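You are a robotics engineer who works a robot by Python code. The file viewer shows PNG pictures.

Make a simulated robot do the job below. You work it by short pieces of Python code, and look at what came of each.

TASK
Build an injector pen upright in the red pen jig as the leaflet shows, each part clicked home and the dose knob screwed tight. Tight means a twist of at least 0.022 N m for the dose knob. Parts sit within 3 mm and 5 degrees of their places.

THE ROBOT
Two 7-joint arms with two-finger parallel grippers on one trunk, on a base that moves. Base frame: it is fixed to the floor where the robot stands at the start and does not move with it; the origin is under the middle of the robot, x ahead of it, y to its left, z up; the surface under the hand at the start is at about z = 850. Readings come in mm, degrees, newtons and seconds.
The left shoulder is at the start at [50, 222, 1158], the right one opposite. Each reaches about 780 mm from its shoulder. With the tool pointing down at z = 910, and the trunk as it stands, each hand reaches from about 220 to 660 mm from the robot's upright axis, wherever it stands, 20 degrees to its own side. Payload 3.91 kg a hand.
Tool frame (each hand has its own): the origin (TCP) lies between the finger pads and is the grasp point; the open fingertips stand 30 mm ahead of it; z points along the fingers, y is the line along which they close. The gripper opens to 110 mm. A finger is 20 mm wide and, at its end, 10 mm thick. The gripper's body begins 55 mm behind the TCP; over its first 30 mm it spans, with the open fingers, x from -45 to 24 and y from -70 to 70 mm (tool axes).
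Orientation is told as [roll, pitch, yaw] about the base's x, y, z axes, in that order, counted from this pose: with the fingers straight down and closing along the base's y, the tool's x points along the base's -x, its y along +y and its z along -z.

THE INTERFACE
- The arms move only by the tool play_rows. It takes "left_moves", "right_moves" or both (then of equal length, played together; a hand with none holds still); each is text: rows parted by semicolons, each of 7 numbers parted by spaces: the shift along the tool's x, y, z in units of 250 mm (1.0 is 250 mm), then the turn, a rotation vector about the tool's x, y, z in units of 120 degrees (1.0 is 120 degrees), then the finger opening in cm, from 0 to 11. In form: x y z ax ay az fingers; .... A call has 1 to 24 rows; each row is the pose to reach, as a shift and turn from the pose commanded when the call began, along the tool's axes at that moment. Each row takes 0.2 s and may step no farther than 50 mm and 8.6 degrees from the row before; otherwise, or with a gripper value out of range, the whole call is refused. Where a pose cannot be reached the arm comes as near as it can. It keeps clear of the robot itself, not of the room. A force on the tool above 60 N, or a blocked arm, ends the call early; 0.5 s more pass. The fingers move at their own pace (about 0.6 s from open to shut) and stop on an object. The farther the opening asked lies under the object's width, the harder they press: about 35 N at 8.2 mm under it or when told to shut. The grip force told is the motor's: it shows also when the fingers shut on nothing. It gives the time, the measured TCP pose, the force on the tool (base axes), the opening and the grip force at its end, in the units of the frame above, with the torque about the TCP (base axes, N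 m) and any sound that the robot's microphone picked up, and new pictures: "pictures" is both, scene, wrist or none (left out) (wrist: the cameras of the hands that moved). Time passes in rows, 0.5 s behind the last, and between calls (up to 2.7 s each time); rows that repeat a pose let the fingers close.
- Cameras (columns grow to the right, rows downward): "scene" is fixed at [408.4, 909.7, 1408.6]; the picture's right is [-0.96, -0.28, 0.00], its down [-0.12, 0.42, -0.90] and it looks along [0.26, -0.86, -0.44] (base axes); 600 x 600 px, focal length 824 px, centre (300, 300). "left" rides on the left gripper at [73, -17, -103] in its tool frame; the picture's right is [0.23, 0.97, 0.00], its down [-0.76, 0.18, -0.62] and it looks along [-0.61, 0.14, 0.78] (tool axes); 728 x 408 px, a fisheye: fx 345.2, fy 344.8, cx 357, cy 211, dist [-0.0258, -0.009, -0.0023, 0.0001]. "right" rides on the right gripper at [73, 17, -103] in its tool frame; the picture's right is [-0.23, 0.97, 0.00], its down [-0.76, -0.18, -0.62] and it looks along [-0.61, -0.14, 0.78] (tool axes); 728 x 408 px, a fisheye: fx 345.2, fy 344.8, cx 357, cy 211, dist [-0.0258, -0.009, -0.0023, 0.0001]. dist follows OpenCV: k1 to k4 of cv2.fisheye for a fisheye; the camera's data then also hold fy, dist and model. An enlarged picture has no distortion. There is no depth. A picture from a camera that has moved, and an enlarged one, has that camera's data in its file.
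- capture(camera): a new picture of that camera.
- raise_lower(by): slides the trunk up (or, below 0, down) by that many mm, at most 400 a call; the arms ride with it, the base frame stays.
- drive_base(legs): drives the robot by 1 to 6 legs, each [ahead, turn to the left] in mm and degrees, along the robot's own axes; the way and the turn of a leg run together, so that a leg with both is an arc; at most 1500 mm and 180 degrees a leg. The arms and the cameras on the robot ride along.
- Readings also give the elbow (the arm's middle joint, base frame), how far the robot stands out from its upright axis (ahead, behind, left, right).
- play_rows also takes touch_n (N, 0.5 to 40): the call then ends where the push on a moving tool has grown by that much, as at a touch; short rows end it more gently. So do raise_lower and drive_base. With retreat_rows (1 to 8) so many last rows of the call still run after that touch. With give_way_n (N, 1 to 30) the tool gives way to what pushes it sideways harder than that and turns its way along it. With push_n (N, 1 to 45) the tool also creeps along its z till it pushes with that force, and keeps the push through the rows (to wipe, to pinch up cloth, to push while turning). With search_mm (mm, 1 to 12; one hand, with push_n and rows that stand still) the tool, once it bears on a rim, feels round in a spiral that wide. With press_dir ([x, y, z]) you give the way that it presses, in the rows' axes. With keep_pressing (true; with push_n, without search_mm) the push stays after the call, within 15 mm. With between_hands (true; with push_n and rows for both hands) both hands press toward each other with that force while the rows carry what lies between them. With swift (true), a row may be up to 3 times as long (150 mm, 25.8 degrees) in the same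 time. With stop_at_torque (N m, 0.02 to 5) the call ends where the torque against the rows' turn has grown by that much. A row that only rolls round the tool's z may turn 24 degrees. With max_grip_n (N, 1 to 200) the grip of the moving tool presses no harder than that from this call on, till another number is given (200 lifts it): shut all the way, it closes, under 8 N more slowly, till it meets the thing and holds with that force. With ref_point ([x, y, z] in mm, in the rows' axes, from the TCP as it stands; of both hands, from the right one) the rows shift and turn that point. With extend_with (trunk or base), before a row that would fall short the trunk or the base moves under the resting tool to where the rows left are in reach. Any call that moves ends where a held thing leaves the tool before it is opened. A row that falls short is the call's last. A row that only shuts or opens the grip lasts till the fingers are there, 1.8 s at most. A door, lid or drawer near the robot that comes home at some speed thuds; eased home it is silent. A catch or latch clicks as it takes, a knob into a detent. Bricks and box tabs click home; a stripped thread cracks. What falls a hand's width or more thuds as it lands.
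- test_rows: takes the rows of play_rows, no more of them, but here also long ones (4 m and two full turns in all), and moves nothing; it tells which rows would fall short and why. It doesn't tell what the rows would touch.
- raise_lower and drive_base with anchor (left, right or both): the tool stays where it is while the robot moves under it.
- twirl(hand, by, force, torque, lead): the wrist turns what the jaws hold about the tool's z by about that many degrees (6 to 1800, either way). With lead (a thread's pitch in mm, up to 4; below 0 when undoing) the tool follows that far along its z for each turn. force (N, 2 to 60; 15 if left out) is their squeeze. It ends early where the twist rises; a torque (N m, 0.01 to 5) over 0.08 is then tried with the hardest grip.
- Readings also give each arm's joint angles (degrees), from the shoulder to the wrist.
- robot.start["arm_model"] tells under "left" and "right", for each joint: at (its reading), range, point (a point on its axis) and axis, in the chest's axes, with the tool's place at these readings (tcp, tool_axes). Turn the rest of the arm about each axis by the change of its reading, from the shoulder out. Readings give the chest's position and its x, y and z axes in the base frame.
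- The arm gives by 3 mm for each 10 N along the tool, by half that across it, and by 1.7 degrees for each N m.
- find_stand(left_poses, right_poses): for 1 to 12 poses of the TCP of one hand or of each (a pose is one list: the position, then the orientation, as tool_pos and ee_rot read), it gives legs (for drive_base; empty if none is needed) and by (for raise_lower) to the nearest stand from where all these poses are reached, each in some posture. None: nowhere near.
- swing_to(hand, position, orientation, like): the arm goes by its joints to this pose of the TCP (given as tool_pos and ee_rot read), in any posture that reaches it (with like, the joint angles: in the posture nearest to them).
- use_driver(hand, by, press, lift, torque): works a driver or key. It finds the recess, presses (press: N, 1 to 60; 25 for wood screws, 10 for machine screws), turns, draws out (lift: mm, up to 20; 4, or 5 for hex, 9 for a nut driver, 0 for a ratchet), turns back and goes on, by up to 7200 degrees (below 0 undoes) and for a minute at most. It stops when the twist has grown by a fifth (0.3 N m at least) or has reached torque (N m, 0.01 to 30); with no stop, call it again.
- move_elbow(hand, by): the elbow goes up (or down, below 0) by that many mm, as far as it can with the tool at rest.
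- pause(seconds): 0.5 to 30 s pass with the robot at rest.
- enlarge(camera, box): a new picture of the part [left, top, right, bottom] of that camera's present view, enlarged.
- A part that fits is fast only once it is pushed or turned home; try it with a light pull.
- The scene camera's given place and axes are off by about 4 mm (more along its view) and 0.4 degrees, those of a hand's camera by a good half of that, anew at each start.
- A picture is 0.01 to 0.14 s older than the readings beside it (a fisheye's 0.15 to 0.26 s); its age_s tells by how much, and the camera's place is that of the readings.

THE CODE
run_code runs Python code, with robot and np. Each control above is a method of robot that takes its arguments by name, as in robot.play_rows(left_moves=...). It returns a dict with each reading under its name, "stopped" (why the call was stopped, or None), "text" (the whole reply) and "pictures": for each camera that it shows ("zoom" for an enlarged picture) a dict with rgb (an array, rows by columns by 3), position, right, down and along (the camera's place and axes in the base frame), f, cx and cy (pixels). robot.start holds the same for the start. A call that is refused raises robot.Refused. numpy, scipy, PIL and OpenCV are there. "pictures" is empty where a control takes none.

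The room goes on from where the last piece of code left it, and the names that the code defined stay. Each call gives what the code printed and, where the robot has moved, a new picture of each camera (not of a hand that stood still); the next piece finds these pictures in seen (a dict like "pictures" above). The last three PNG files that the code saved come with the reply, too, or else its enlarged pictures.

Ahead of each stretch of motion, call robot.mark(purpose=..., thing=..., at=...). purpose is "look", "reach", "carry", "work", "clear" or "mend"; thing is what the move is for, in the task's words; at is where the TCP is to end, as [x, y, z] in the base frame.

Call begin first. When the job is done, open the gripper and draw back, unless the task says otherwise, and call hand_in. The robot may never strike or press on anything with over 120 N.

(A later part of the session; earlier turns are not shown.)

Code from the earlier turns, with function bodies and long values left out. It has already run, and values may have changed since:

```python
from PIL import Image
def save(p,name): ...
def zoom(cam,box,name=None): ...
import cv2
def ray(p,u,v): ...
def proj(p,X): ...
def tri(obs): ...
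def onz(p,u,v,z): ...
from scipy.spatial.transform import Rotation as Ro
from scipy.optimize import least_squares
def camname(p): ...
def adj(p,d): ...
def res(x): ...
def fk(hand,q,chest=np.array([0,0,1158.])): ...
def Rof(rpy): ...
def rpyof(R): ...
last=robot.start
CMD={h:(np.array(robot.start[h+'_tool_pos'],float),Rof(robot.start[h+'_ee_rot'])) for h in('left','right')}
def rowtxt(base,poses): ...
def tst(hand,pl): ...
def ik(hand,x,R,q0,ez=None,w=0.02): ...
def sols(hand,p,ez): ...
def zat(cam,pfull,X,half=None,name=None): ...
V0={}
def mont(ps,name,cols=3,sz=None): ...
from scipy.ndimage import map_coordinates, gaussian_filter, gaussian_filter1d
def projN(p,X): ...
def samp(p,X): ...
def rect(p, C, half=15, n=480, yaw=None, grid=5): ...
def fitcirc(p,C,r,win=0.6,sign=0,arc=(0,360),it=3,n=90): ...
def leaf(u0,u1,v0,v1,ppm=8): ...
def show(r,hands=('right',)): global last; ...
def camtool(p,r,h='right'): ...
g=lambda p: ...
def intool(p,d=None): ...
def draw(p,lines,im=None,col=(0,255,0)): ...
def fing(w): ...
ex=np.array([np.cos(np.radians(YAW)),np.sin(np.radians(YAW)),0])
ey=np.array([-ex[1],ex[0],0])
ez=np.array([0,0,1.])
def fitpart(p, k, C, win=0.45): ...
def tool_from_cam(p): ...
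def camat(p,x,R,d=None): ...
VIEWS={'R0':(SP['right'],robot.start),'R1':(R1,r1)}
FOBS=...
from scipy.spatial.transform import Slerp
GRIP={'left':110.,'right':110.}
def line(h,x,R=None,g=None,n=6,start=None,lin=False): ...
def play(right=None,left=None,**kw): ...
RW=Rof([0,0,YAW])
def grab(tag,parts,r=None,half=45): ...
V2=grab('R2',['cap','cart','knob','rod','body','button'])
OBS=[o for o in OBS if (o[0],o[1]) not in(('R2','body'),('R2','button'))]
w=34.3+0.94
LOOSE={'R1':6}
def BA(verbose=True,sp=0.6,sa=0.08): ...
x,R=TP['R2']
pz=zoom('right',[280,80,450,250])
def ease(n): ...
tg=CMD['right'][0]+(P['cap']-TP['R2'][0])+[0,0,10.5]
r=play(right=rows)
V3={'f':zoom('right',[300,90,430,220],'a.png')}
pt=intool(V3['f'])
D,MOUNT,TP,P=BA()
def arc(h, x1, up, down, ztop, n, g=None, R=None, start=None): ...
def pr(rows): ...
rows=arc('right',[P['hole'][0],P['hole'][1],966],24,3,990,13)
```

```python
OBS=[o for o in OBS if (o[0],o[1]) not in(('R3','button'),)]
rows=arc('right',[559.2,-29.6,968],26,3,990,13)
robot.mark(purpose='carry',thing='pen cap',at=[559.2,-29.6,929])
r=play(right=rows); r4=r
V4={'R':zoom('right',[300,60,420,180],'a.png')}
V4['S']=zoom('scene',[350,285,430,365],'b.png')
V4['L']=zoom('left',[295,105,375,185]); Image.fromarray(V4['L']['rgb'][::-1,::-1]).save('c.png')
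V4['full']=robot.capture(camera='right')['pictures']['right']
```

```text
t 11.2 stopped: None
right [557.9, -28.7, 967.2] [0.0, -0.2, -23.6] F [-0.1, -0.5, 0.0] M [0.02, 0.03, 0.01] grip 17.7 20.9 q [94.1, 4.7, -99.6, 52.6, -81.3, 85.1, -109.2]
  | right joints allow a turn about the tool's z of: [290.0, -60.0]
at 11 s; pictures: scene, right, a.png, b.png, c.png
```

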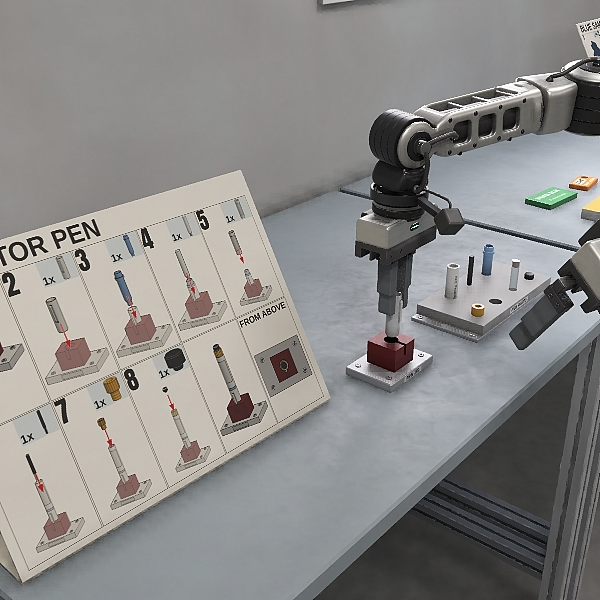

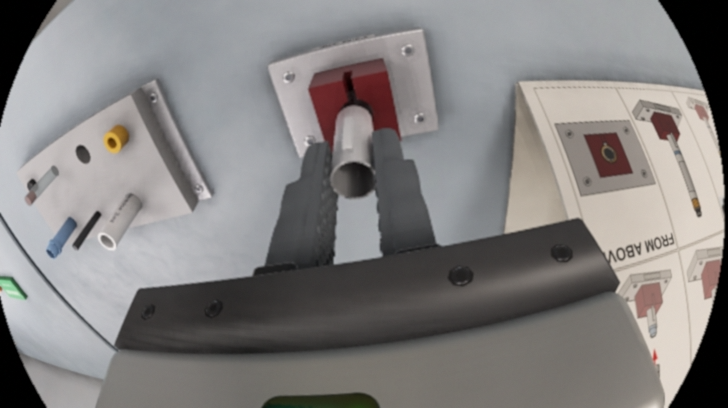

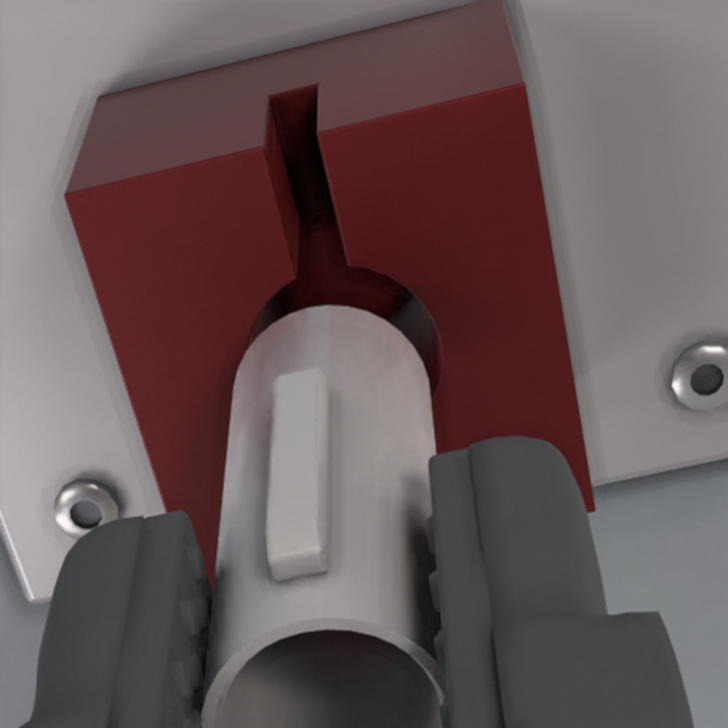

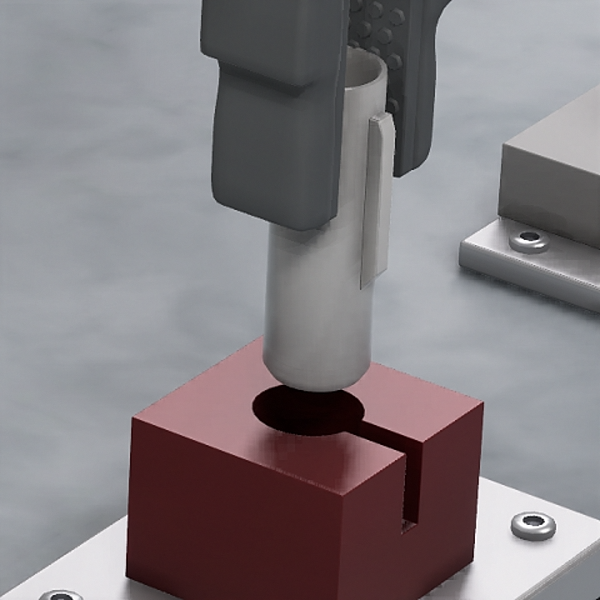

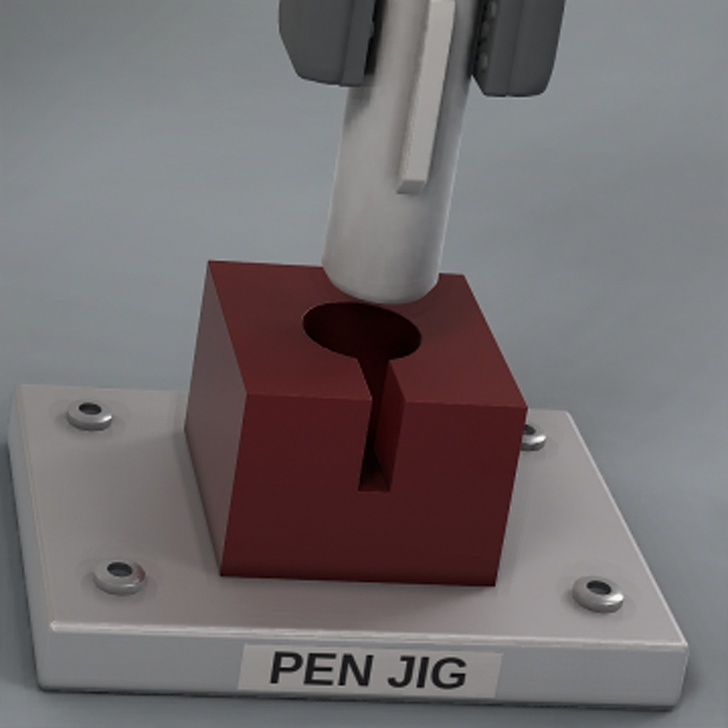

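```python
JO=np.array([559.4,-29.4,893.0]); JR=np.array([ex,ey,ez]).T     # jig frame: origin at the hole's centre on the top face
def injig(p):
    q=dict(p); q['position']=JR.T@(np.array(p['position'])-JO)
    for k in('right','down','along'): q[k]=JR.T@np.array(p[k])
    return q
def pick(p,uv,nrm,win,sign=0):
    t=np.arange(-win,win+.01,.25); Q=uv[:,None]+nrm[:,None]*t[None,:,None]-0.5
    I=np.stack([map_coordinates(p['rgb'][...,c].astype(float),[Q[...,1],Q[...,0]],order=1,mode='nearest') for c in range(3)],-1)
    G=gaussian_filter1d(I,4,axis=1,order=1,mode='nearest'); gm=np.linalg.norm(G,axis=-1) if sign==0 else (sign*G.sum(-1)).clip(0)
    j=gm.argmax(1); H,W=p['rgb'].shape[:2]
    ok=(j>0)&(j<len(t)-1)&(uv[:,0]>win)&(uv[:,1]>win)&(uv[:,0]<W-win)&(uv[:,1]<H-win)&(gm.max(1)>0.25)
    return uv+nrm*t[j][:,None],ok
def seg(a,b,n=20): 
    a=np.array(a,float);b=np.array(b,float); t=np.linspace(.05,.95,n)[:,None]; return a+(b-a)*t,np.tile((b-a)/np.linalg.norm(b-a),(n,1))
def circ(C,r,a0=0,a1=360,n=40):
    a=np.radians(np.linspace(a0,a1,n)); return np.array(C)+r*np.stack([np.cos(a),np.sin(a),0*a],-1),np.stack([-np.sin(a),np.cos(a),0*a],-1)
def nrm2(q,X,Tn):
    uv=projN(q,X); t=projN(q,X+0.1*Tn)-uv; t/=np.linalg.norm(t,axis=1)[:,None]; return uv,np.stack([-t[:,1],t[:,0]],-1)
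def camfit(p,segs,picks,sp=2.5,sa=0.3,wins=(5,3,3)):
    pri=lambda d:np.r_[d[:3]/sp,d[3:]/sa]
    d=least_squares(lambda d:np.r_[np.concatenate([proj(adj(p,d),X)-uv for X,uv in picks]),pri(d)],np.zeros(6)).x
    X=np.vstack([s_[0] for s_ in segs]); Tn=np.vstack([s_[1] for s_ in segs])
    for w_ in wins:
        uv,nn=nrm2(adj(p,d),X,Tn); e,ok=pick(p,uv,nn,w_)
        s_=least_squares(lambda d:np.r_[(((projN(adj(p,d),X)-e)*nn).sum(1)*ok)/0.7,pri(d)],d,loss='soft_l1'); d=s_.x
    print('camfit',d.round(2),'med',np.median(np.abs(s_.fun[:-6][ok])*0.7).round(2),ok.sum(),len(ok))
    return d
h=22.
# corners: near = -x, left = +y
NL,NR,FL,FR=[-h,h,0],[-h,-h,0],[h,h,0],[h,-h,0]
dn=lambda a,z=-32:[a[0],a[1],z]
front=[seg(NL,[-h,2.6,0]),seg([-h,-2.6,0],NR)]
pS=injig(V4['S']); pL=injig(V4['L'])
segS=front+[seg(NL,FL),seg(FL,[h,-10,0]),seg(NR,[-2,-h,0]),seg(FL,dn(FL)),seg(NR,dn(NR)),seg(NL,dn(NL))]
dSj=camfit(pS,segS,[(NL,(342,492)),(FL,(133,417)),(NR,(484,401))],4,0.5)
segL=front+[seg(NL,FL),seg(NR,FR),seg(FL,[h,4,0]),seg(FL,dn(FL)),seg(NR,dn(NR)),seg(NL,dn(NL)),seg(dn(NL),dn(NR))]
fl=lambda u,v:(728-u,728-v)
dLj=camfit(pL,segL,[(NL,fl(246,392)),(FL,fl(208,261)),(NR,fl(527,407)),(FR,fl(465,274))],2.5,0.4)
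x,R=tool_from_cam(V4['R']); pR=injig(camat(V4['R'],x,R))
segR=front+[seg(NL,FL),seg(NR,[12,-h,0]),seg(dn(NL),dn(NR)),seg(NL,dn(NL)),seg(NR,dn(NR))]
dRj=camfit(pR,segR,[(NL,(525,84)),(NR,(66,194)),(FL,(595,511))],1.5,0.2)
JM=[[NL,NR,FR,FL,NL,dn(NL),dn(NR),NR],circ([0,0,0],9.6)[0],[[-9.3,2.6,0],[-h,2.6,0]],[[-9.3,-2.6,0],[-h,-2.6,0]]]
def sil(q,ax,r,z0,z1,n=15):
    # ax = x,y at z=0 and slopes; the two outlines of a cylinder between heights z0,z1
    z=np.linspace(z0,z1,n); C=np.stack([ax[0]+ax[2]*z,ax[1]+ax[3]*z,z],-1); t=np.array([ax[2],ax[3],1.]); t/=np.linalg.norm(t)
    v=q['position']-C[0]; v-=t*(v@t); D_=np.linalg.norm(v); v/=D_; w_=np.cross(t,v); c=r/D_; s_=np.sqrt(1-c*c)
    return np.vstack([C+r*(c*v+s_*w_),C+r*(c*v-s_*w_)]),np.tile(t,(2*n,1))
def axfit(items,ax0=(0,0,0,0),wins=(10,5,3),tilt=0.02,fitr=False):
    ax=np.r_[np.array(ax0,float),0]
    for w_ in wins:
        E=[]
        for q,r,z0,z1 in items:
            X,Tn=sil(q,ax,r+ax[4],z0,z1); uv,nn=nrm2(q,X,Tn); e,ok=pick(q,uv,nn,w_); E.append((e,nn,ok))
        def f(a):
            o=[((projN(q,sil(q,a,r+a[4],z0,z1)[0])-e)*nn).sum(1)*ok/0.7 for (q,r,z0,z1),(e,nn,ok) in zip(items,E)]
            return np.r_[np.concatenate(o),a[2:4]/tilt,a[4]/(0.5 if fitr else 0.03),a[:2]/10]
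        s_=least_squares(f,ax,loss='soft_l1'); ax=s_.x
    print('axis xy',ax[:2].round(2),'tilt deg',np.degrees(ax[2:4]).round(2),'dr',ax[4].round(2),'res',[float(np.median(np.abs(v)).round(2)) for v in np.split(s_.fun[:-5]*0.7,len(items))],[int(e[2].sum()) for e in E])
    return ax
qS,qL,qR=adj(pS,dSj),adj(pL,dLj),adj(pR,dRj)
ax=axfit([(qS,9.25,12,26),(qL,9.25,12,42)],(-1,0,0,0))
ax=axfit([(qS,9.25,12,26),(qL,9.25,12,42),(qR,9.25,14,36)],ax[:4])
ax=axfit([(qS,9.25,12,26),(qR,9.25,14,36)],ax[:4])
def ov(q,items,ax): return draw(q,[a for r,z0,z1 in items for a in np.split(sil(q,ax,r,z0,z1)[0],2)],draw(q,JM),(255,255,0))
mont([ov(q,[(9.25,10,45)],ax) for q in(qR,qS,qL)],'a.png',3,600)
Rt=Ro.from_rotvec(np.radians(dRj[3:])).as_matrix()@JR.T@R; xt=qR['position']-Rt@intool(V4['R'])['position']; print('TCP in jig',xt.round(2),'tool z',Rt[:,2].round(4),'tool y',Rt[:,1].round(4))
```

```text
camfit [-3.78  3.78 -3.5  -0.3  -0.32 -0.18] med 0.21 152 160
camfit [1.35 1.27 2.16 0.24 0.16 0.27] med 0.24 180 180
camfit [ 0.19 -0.85  3.38  0.35  0.39  0.07] med 0.26 137 140
axis xy [-0.15 -1.62] tilt deg [0.15 0.37] dr -0.1 res [0.19, 0.71] [30, 29]
axis xy [-0.3  -1.56] tilt deg [ 0.86 -0.15] dr -0.09 res [0.22, 0.26, 0.2] [30, 29, 30]
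axis xy [-0.48 -1.38] tilt deg [ 1.31 -0.58] dr -0.09 res [0.26, 0.54] [30, 30]
TCP in jig [-0.56 -0.92 77.77] tool z [-0.0031  0.0047 -1.    ] tool y [0.0021 1.     0.0047]
at 11 s; pictures: a.png
```

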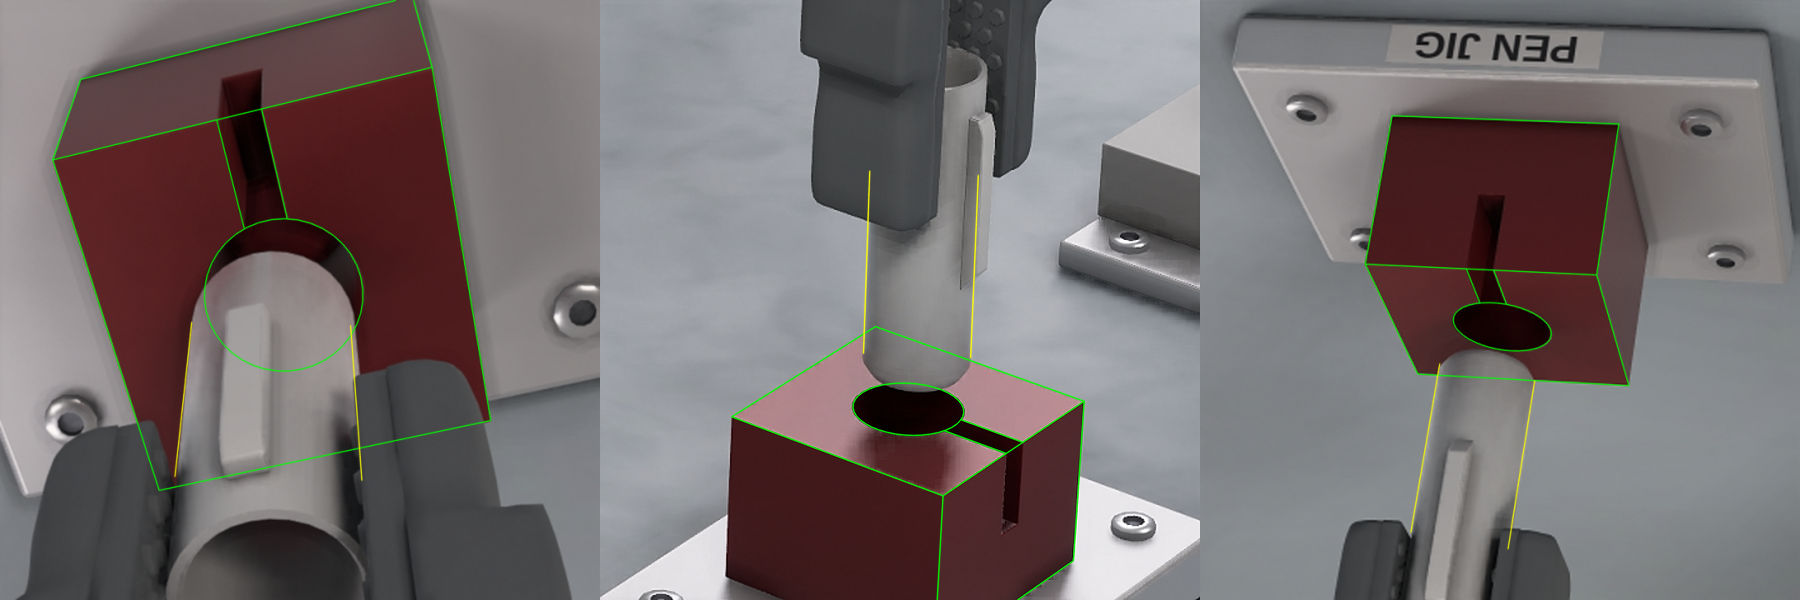

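```python
def onx(q,u,v,x):
    o,d=ray(q,u,v); return o+d*(x-o[0])/d[0]
for uv in((267,558),(322,547),(275,380),(322,370)): print('R',onx(qR,*uv,-11.4).round(2))
print('L',[onx(qL,*fl(*uv),-11.4).round(2) for uv in((404,181),(428,180),(428,10),(452,10))])
Image.fromarray(rect(intool(V4['R']),[0,0,0],yaw=0)).save('d.png') if False else None
def side(q,xp,y0=-15,y1=15,z0=-5,z1=70,ppm=10):
    Y=np.arange(y1,y0,-1/ppm); Z=np.arange(z1,z0,-1/ppm)
    im=np.ascontiguousarray(samp(q,np.stack(np.broadcast_arrays(xp,Y[None],Z[:,None]),-1)).clip(0,255).astype(np.uint8))
    for z in range(int(np.ceil(z0/5))*5,int(z1),5):
        for y in range(-10,11,5): cv2.drawMarker(im,(int((y1-y)*ppm),int((z1-z)*ppm)),(0,255,0) if y else (255,0,0),cv2.MARKER_CROSS,5,1)
    return im
Image.fromarray(np.hstack([side(q,-11.5) for q in(qR,qL,qS)])).save('d.png')
```

```text
R [-11.4   -3.17  60.29]
R [-11.4    0.86  60.39]
R [-11.4   -3.42  28.94]
R [-11.4    0.66  29.07]
L [array([-11.4 ,   0.14,  31.82]), array([-11.4 ,  -3.57,  32.22]), array([-11.4 ,   0.69,  59.92]), array([-11.4 ,  -2.97,  60.19])]
at 11 s; pictures: d.png
```

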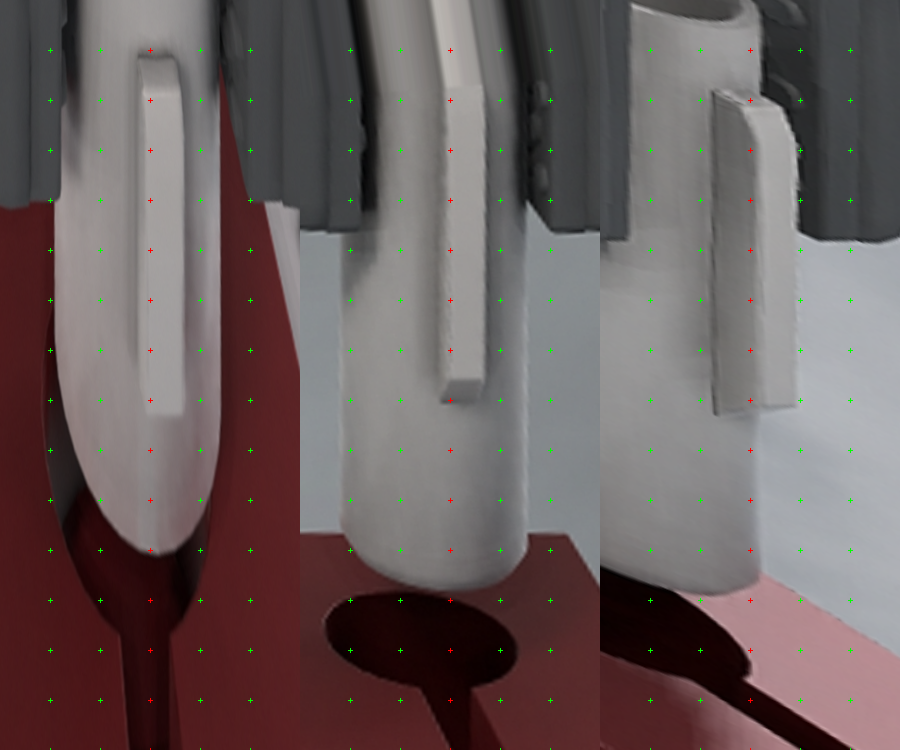

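```python
x0=CMD['right'][0].copy(); AX=x0+0.2*ex+1.45*ey; print(AX)
rows=[(np.r_[AX[:2],z],RW,12.5) for z in [965,961]+list(np.arange(956,930,-5.))+[928,926,924]]
robot.mark(purpose='carry',thing='pen cap',at=[float(AX[0]),float(AX[1]),928])
r=play(right=rows,touch_n=9)
V5={'S':zoom('scene',[350,285,430,365],'b.png')}
V5['L']=zoom('left',[295,105,375,185]); Image.fromarray(V5['L']['rgb'][::-1,::-1]).save('c.png')
V5['R']=zoom('right',[290,70,430,210],'a.png')
```

```text
[559.96159816 -28.35001271 968.        ]
t 14.3 stopped: stopped in row 11 (right hand): the force on the tool changed by as much as was asked; the commanded pose now lies on the row's line, as far along as the tool got
right [559.8, -29.9, 926.3] [-0.2, 0.1, -23.6] F [-2.6, -0.8, 1.9] M [-0.06, 0.15, -0.03] grip 17.7 21.2 q [90.0, 3.6, -100.9, 50.3, -83.0, 81.8, -110.2]
  | right joints allow a turn about the tool's z of: [280.0, -60.0]
  | stopped in row 11 (right hand): the force on the tool changed by as much as was asked; the commanded pose now lies on the row's line, as far along as the tool got
at 14 s; pictures: scene, right, b.png, c.png, a.png
```

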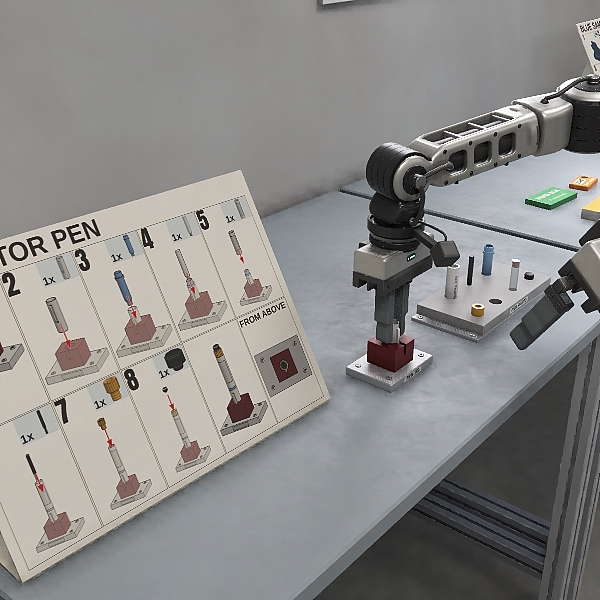

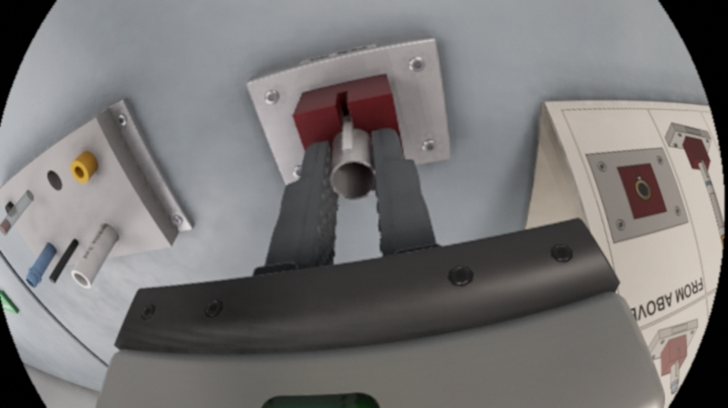

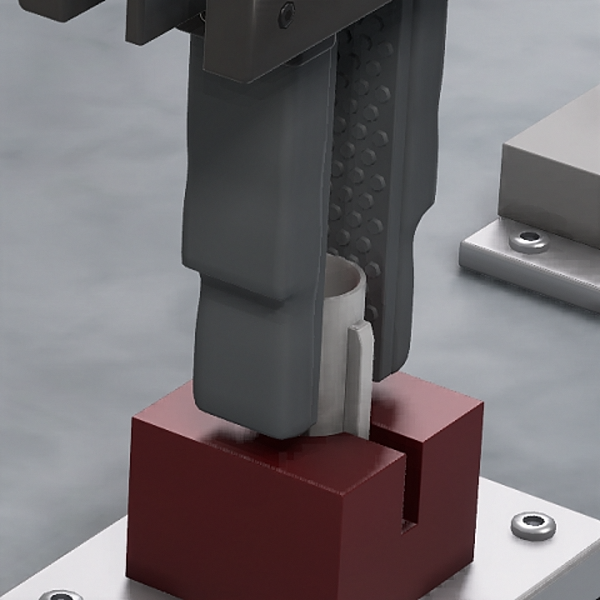

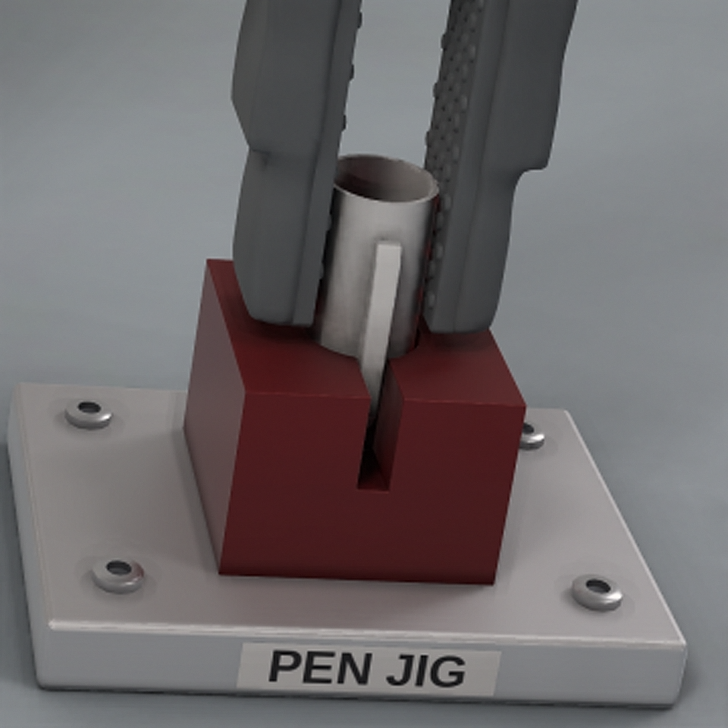

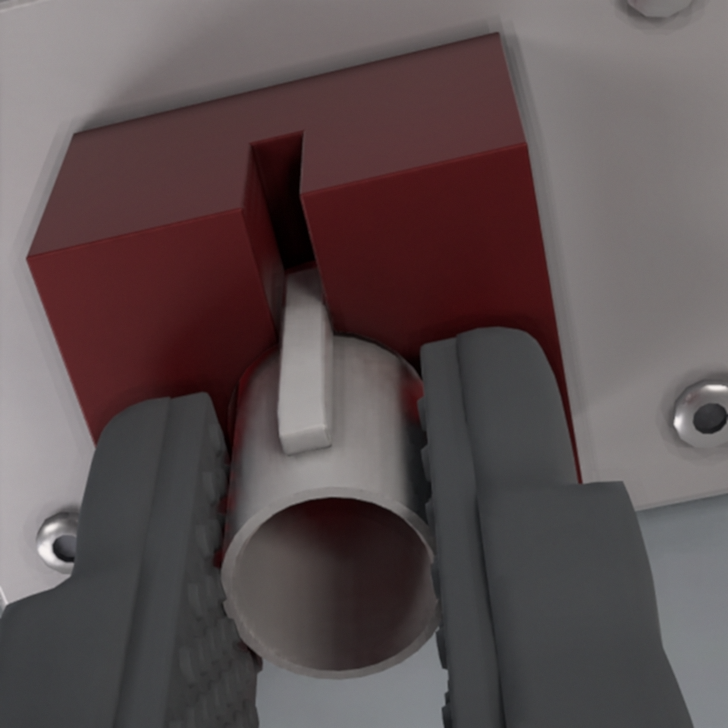

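```python
CMD['right']=(np.r_[AX[:2],926.5],RW)
def camfit2(p,segs,d0,sp=2.5,sa=0.3,wins=(8,4,3),quiet=False):
    pri=lambda d:np.r_[d[:3]/sp,d[3:]/sa]; d=np.array(d0,float)
    X=np.vstack([s_[0] for s_ in segs]); Tn=np.vstack([s_[1] for s_ in segs])
    for w_ in wins:
        uv,nn=nrm2(adj(p,d),X,Tn); e,ok=pick(p,uv,nn,w_)
        s_=least_squares(lambda d:np.r_[(((projN(adj(p,d),X)-e)*nn).sum(1)*ok)/0.7,pri(d)],d,loss='soft_l1'); d=s_.x
    if not quiet: print('camfit',d.round(2),'med',np.median(np.abs(s_.fun[:-6][ok])*0.7).round(2),ok.sum(),len(ok))
    return d
segS2=front+[seg(FL,dn(FL)),seg(NR,dn(NR)),seg(NL,dn(NL)),seg(NL,FL),seg(NR,[-12,-h,0])]
segL2=front+[seg(NL,FL),seg(NR,[-5,-h,0]),seg(FL,dn(FL)),seg(NR,dn(NR)),seg(NL,dn(NL)),seg(dn(NL),dn(NR))]
qS=adj(injig(V5['S']),camfit2(injig(V5['S']),segS2,dSj,4,.5)); qL=adj(injig(V5['L']),camfit2(injig(V5['L']),segL2,dLj,2.5,.4))
x,R=tool_from_cam(V5['R']); pR=injig(camat(V5['R'],x,R))
dRj=camfit(pR,front+[seg(NL,[10,h,0]),seg(NR,[0,-h,0]),seg(dn(NL),dn(NR)),seg(NL,dn(NL)),seg(NR,dn(NR))],[(NL,(527,143)),(NR,(27,258)),(dn(NL),(499,33)),(dn(NR),(75,133))],1.5,0.2); qR=adj(pR,dRj)
for z in(25,26,27):
    C,rr,e=fitcirc(qR,[0,0,z],8.3,0.9,1); print(z,C.round(2),round(rr,2),round(e,3))
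print(tri([(qL,*fl(385,178)),(qR,331,583)]))
Rt=Ro.from_rotvec(np.radians(dRj[3:])).as_matrix()@JR.T@R; xt=qR['position']-Rt@intool(V5['R'])['position']; print('TCP in jig',xt.round(2),'tool z',Rt[:,2].round(4))
mont([draw(q,JM+[circ([0,0,26],9.25)[0]]) for q in(qR,qS,qL)],'a.png',3,600)
```

```text
camfit [-3.75  4.64 -4.56 -0.37 -0.34 -0.19] med 0.14 133 140
camfit [2.71 1.28 3.55 0.19 0.46 0.27] med 0.27 160 160
camfit [ 0.37  0.06 -0.2   0.32  0.39 -0.01] med 0.27 138 140
25 [ 1.51  0.24 25.  ] 8.42 0.037
26 [ 0.89  0.42 26.  ] 8.35 0.042
27 [ 0.25  0.58 27.  ] 8.28 0.044
(array([-0.11718947,  0.12191996, 26.71833418]), [0.13, 0.13])
TCP in jig [ 1.24  0.42 35.69] tool z [-0.0064  0.0027 -1.    ]
at 14 s; pictures: a.png
```

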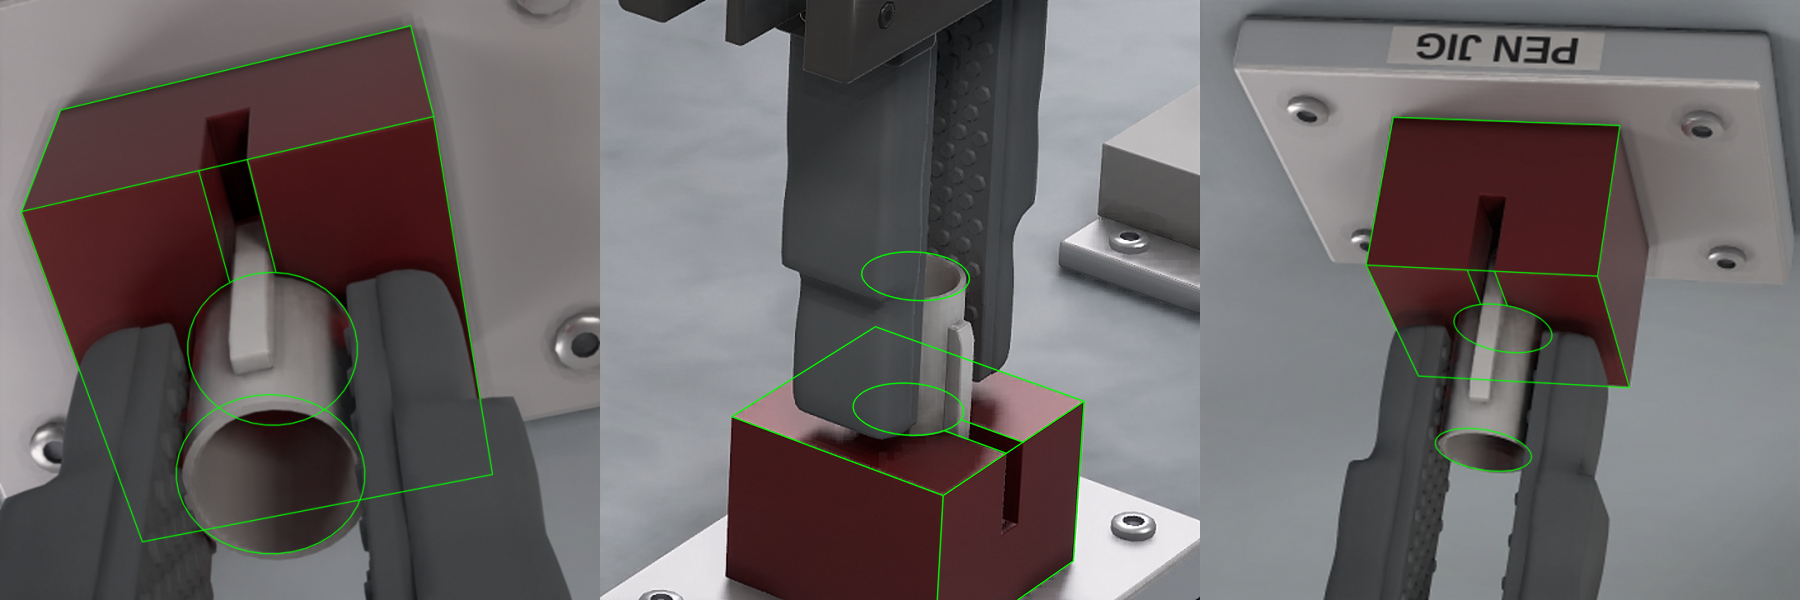

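```python
STAND={k:P[k].copy() for k in('body','knob','rod','holder','cart','button')}
def clear(rows,below,rad=32,start=None):
    # least height of the lowest point (TCP - below) over each standing part that the hand passes
    X=np.array([CMD['right'][0]]+[x for x,_,_ in rows]); X=np.vstack([np.linspace(a,b,10) for a,b in zip(X[:-1],X[1:])])
    out={}
    for k,c in STAND.items():
        m=np.linalg.norm(X[:,:2]-c[:2],axis=1)<rad+10
        if m.any(): out[k]=round(float((X[m,2]-below-c[2]).min()),1)
    print('clear',out,'max step',np.linalg.norm(np.diff(np.array([CMD['right'][0]]+[x for x,_,_ in rows]),axis=0),axis=1).max().round(1))
x0=CMD['right'][0]
rows=[(x0,RW,30)]+arc('right',[P['holder'][0]-0.3,P['holder'][1],955],27,6,1000,14,start=(x0,RW,30))
pr(rows); clear(rows,30)
robot.mark(purpose='clear',thing='pen cap',at=[float(x0[0]),float(x0[1]),955])
```

```text
[[ 560.   -28.4  926.5   30. ]
 [ 560.   -28.4  930.1   30. ]
 [ 560.   -28.4  941.    30. ]
 [ 559.6  -29.5  958.3   30. ]
 [ 551.   -55.6  974.6   30. ]
 [ 537.   -98.3  983.7   30. ]
 [ 521.1 -146.8  988.2   30. ]
 [ 504.9 -196.   989.3   30. ]
 [ 489.8 -242.1  987.5   30. ]
 [ 476.8 -281.7  983.1   30. ]
 [ 466.9 -311.7  976.    30. ]
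 [ 461.5 -328.1  966.8   30. ]
 [ 460.8 -330.5  958.9   30. ]
 [ 460.8 -330.5  955.5   30. ]
 [ 460.8 -330.5  955.    30. ]]
clear {'body': 34.2, 'rod': 24.3, 'holder': 6.2} max step 51.8
at 14 s; pictures: none, as the robot has not moved
```

```python
robot.mark(purpose='clear',thing='pen cap',at=[float(a) for a in x0])
r=play(right=[(x0,RW,29)])
rows=arc('right',[P['holder'][0]-0.3,P['holder'][1],955],27,6,995,15); clear(rows,30)
robot.mark(purpose='reach',thing='blue cartridge holder',at=[460.8,-330.5,942])
r=play(right=rows)
V6=grab('R6',['holder','cart','button'])
V6['S']=zoom('scene',[455,210,525,280],'b.png')
V6['R']=zoom('right',[300,90,420,210],'a.png')
```

```text
t 15.3 stopped: None
right [559.8, -30.0, 926.4] [-0.2, 0.1, -23.6] F [0.0, -0.6, 0.0] M [0.02, 0.0, 0.02] grip 28.7 0.1 q [90.1, 3.7, -100.9, 50.5, -83.0, 81.8, -110.1]
  | right joints allow a turn about the tool's z of: [280.0, -60.0]
clear {'body': 31.1, 'rod': 23.1, 'holder': 6.2} max step 47.8
t 18.5 stopped: None
right [460.1, -330.2, 953.8] [-0.3, 0.1, -23.6] F [0.4, 0.7, 1.5] M [-0.01, 0.02, 0.0] grip 28.7 0.1 q [96.4, 60.9, -101.8, 95.2, -87.5, 83.7, -122.6]
  | right joints allow a turn about the tool's z of: [290.0, -50.0]
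R6 holder in tool [ 0.87  1.46 35.18] d [-0.08  2.  ] [7.14 6.3 ] [0.063 0.015]
R6 cart in tool [60.37 28.63 34.89] d [0.38 1.35] [5.72] [0.022]
R6 button in tool [ 60.08 -26.01  75.77] d [0.68 1.8 ] [6.45] [0.008]
at 19 s; pictures: scene, right, b.png, a.png
```

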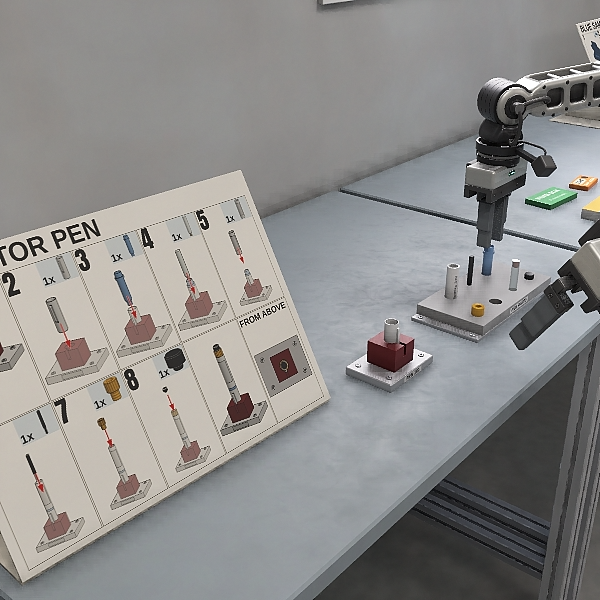

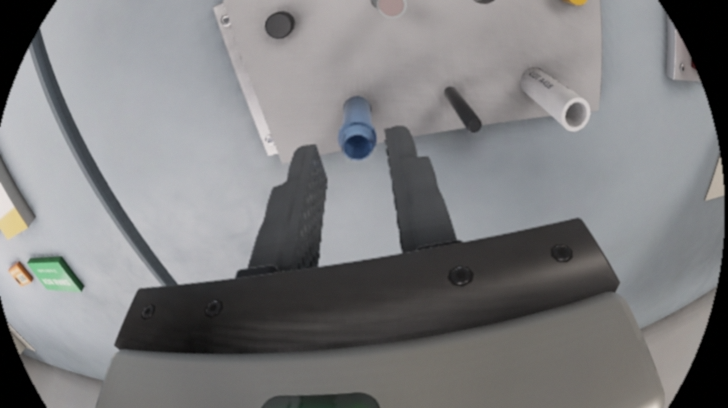

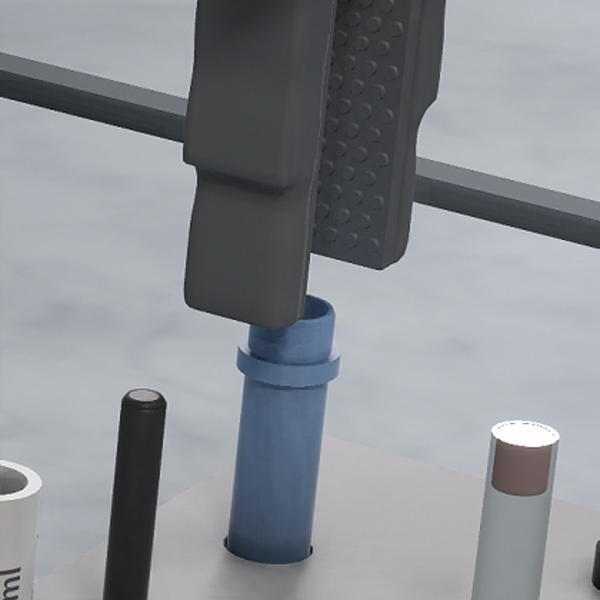

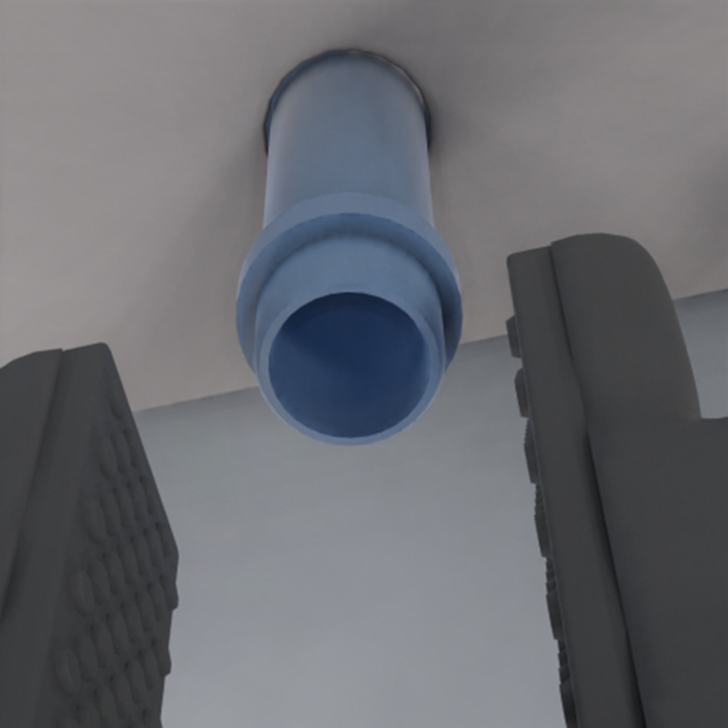

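```python
def toolpose(p,r=None):
    r=r or last; xc,Rc=tool_from_cam(p)
    return (xc+np.array(r['right_tool_pos']))/2, Ro.from_matrix(np.array([Rc,Rof(r['right_ee_rot'])])).mean().as_matrix()
def scene_in_tool(pS,x,R,Xf,uv):
    q=adj(pS,D['S']); q['position']=R.T@(q['position']-x)
    for k in('right','down','along'): q[k]=R.T@q[k]
    o,d=ray(q,*uv); Xf=np.array(Xf,float); sh=Xf-(o+d*((Xf-o)@d)); q['position']=q['position']+sh; print('shift',sh.round(2))
    return q
x,R=toolpose(V6['R']); pt=intool(V6['R'])
for z in(35,36,37):
    C,rr,e=fitcirc(pt,[0.87-(z-35.2)*.52,1.4,z],6.3,0.5,1); print(z,C.round(2),round(rr,3),round(e,3))
uvR=proj(pt,C)
qs=scene_in_tool(V6['S'],x,R,[10,-14.35-.6,29.8],(384,270))
pS0=adj(V0['S','holder'],D['S']); uv0=[o[3] for o in OBS if o[:2]==('S','holder')][0]
o,d=ray(V0['S','holder'],*uv0); uvS=proj(V6['S'],o+d*1300); print(uvS)
print(tri([(pt,*uvR),(qs,*uvS)]))
X,_=tri([(pt,*uvR),(qs,*uvS)])
mont([draw(q,fing(28.7+1.2)+[circ(X,7.1)[0],circ(X+[0,0,8],9.25)[0],circ(X+[0,0,12],9.25)[0]]) for q in(pt,qs)],'a.png',2)
```

```text
35 [ 1.08  1.48 35.  ] 6.286 0.015
36 [ 0.55  1.36 36.  ] 6.331 0.015
37 [3.00e-02 1.25e+00 3.70e+01] 6.377 0.015
shift [ 0.52 -0.26 -0.04]
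[293.80717177 306.92163017]
(array([ 1.15948368,  1.60533666, 34.34269839]), [0.24, 0.24])
at 19 s; pictures: a.png
```

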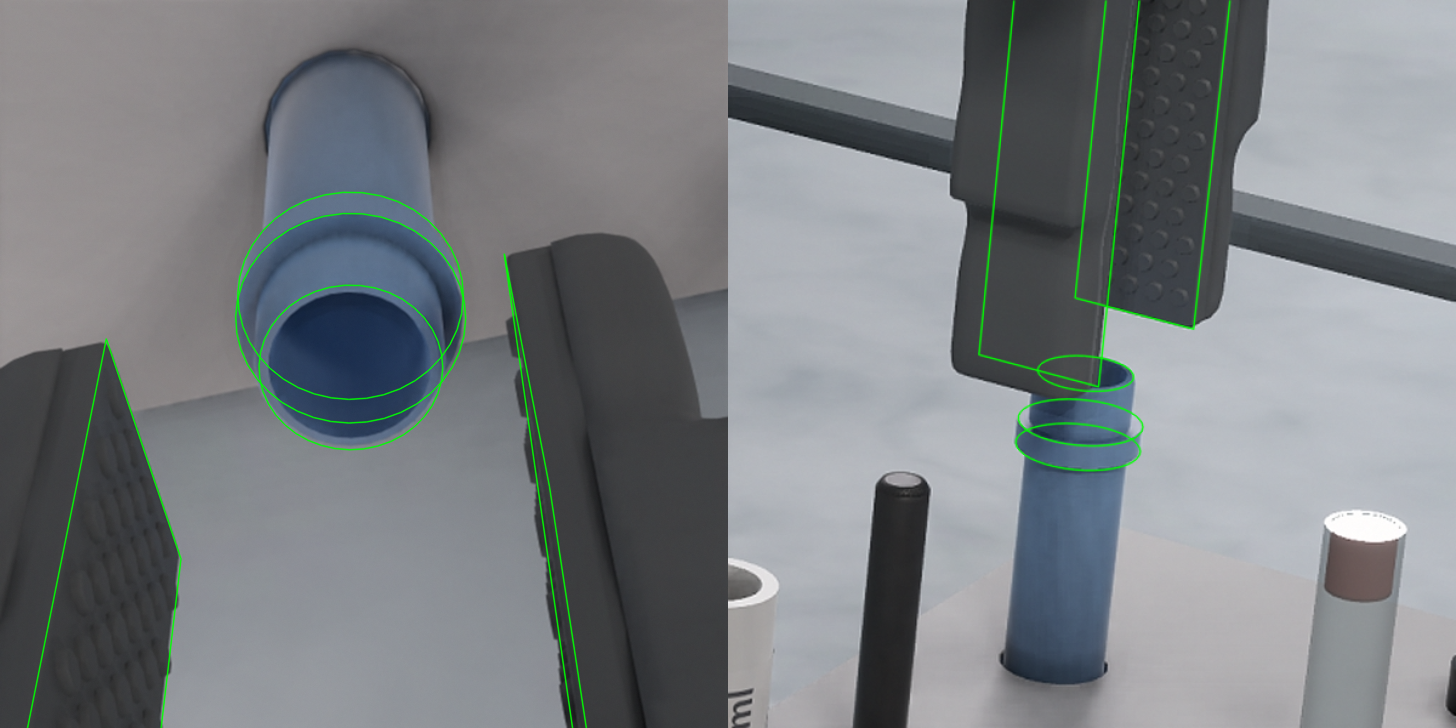

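```python
tg=CMD['right'][0]+RW@np.array([1.0,1.4,11.6]); print(tg)
rows=line('right',tg,RW,24,n=4); rows.append((tg,RW,7.5))
robot.mark(purpose='reach',thing='blue cartridge holder',at=[float(a) for a in tg])
r=play(right=rows)
V7={'S':zoom('scene',[455,210,525,280],'b.png'),'R':zoom('right',[300,90,420,210],'a.png')}
```

```text
[ 460.40249671 -328.78045992  943.4       ]
t 20.0 stopped: None
right [459.9, -328.5, 943.7] [-0.3, 0.1, -23.6] F [-0.5, -1.0, -0.2] M [-0.01, -0.03, 0.0] grip 14.2 27.0 q [95.1, 60.6, -102.1, 95.2, -88.2, 82.4, -122.2]
  | right joints allow a turn about the tool's z of: [290.0, -50.0]
at 20 s; pictures: scene, right, b.png, a.png
```

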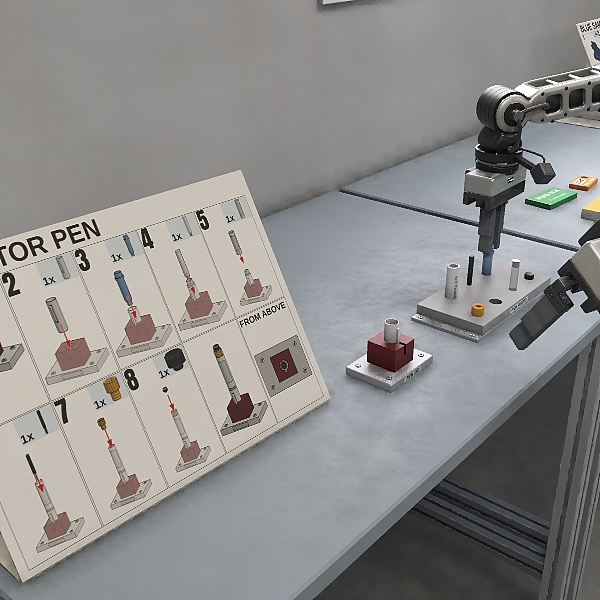

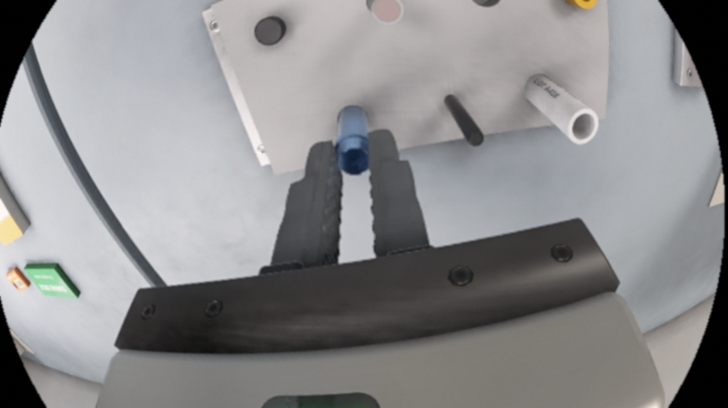

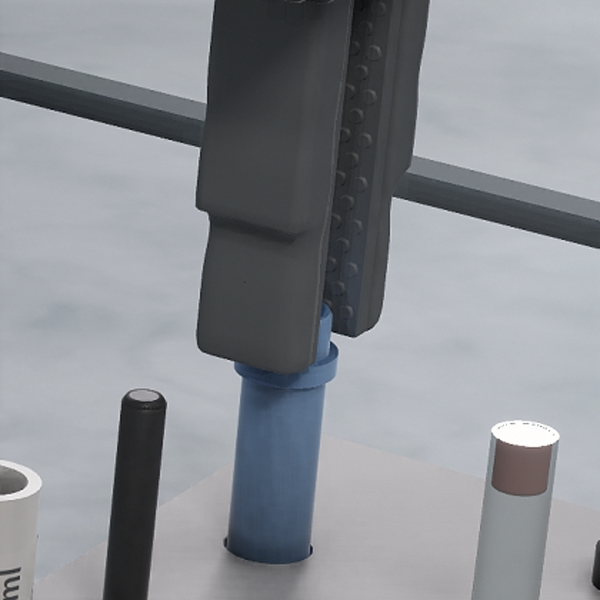

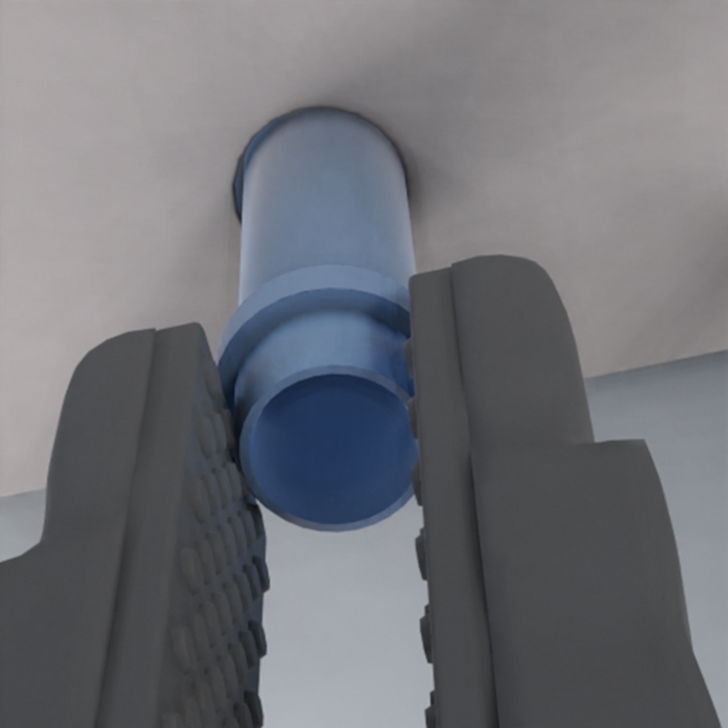

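```python
pt=intool(V7['R']); C,rr,e=fitcirc(pt,[0,0,23.3],6.3,0.7,1); print(C.round(2),rr,e)
STAND.pop('holder')
rows=arc('right',[559.3,-28.6,1009],55,3,1062,16); clear(rows,88,rad=12); pr(rows)
```

```text
[ 0.36  0.15 23.3 ] 6.657569780798733 0.060222356042952965
clear {'body': 33.7, 'rod': 21.7} max step 52.1
[[ 460.4 -328.8  946.6    7.5]
 [ 460.4 -328.8  956.3    7.5]
 [ 460.4 -328.8  971.9    7.5]
 [ 460.4 -328.8  992.9    7.5]
 [ 463.6 -319.  1016.8    7.5]
 [ 475.7 -282.4 1034.2    7.5]
 [ 491.3 -235.1 1043.7    7.5]
 [ 507.5 -185.8 1047.6    7.5]
 [ 523.  -138.7 1047.4    7.5]
 [ 536.8  -97.  1043.6    7.5]
 [ 547.8  -63.5 1037.     7.5]
 [ 555.3  -40.7 1027.9    7.5]
 [ 558.7  -30.4 1018.6    7.5]
 [ 559.3  -28.6 1012.1    7.5]
 [ 559.3  -28.6 1009.4    7.5]
 [ 559.3  -28.6 1009.     7.5]]
at 20 s; pictures: none, as the robot has not moved
```

```python
rows=arc('right',[559.3,-28.6,1009],55,3,1055,17); clear(rows,88,rad=12)
robot.mark(purpose='carry',thing='blue cartridge holder',at=[559.3,-28.6,952])
r=play(right=rows)
def jigviews(Sbox=(345,262,445,362),Lbox=(285,110,385,210),Rbox=(295,50,425,180)):
    V={'S':zoom('scene',list(Sbox)),'L':zoom('left',list(Lbox)),'R':zoom('right',list(Rbox))}
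    V['qS']=adj(injig(V['S']),dSj)
    V['qL']=adj(injig(V['L']),camfit2(injig(V['L']),segL2,dLj,2.5,.4))
    x,R=tool_from_cam(V['R']); V['pR']=injig(camat(V['R'],x,R)); V['x'],V['Rt']=x,R
    return V
V8=jigviews()
save(V8['R'],'a.png'); save(V8['S'],'b.png'); Image.fromarray(V8['L']['rgb'][::-1,::-1]).save('c.png')
```

```text
clear {'body': 28.9, 'rod': 19.4} max step 48.0
t 23.7 stopped: None
right [560.2, -30.0, 1009.4] [-0.3, 0.1, -23.6] F [0.7, 0.1, -0.2] M [-0.03, 0.03, 0.03] grip 14.2 27.2 q [97.7, 3.8, -97.1, 50.4, -80.0, 90.0, -110.3]
  | right joints allow a turn about the tool's z of: [290.0, -60.0]
camfit [1.81 1.09 3.29 0.26 0.32 0.3 ] med 0.25 160 160
at 24 s; pictures: scene, right, a.png, b.png, c.png
```

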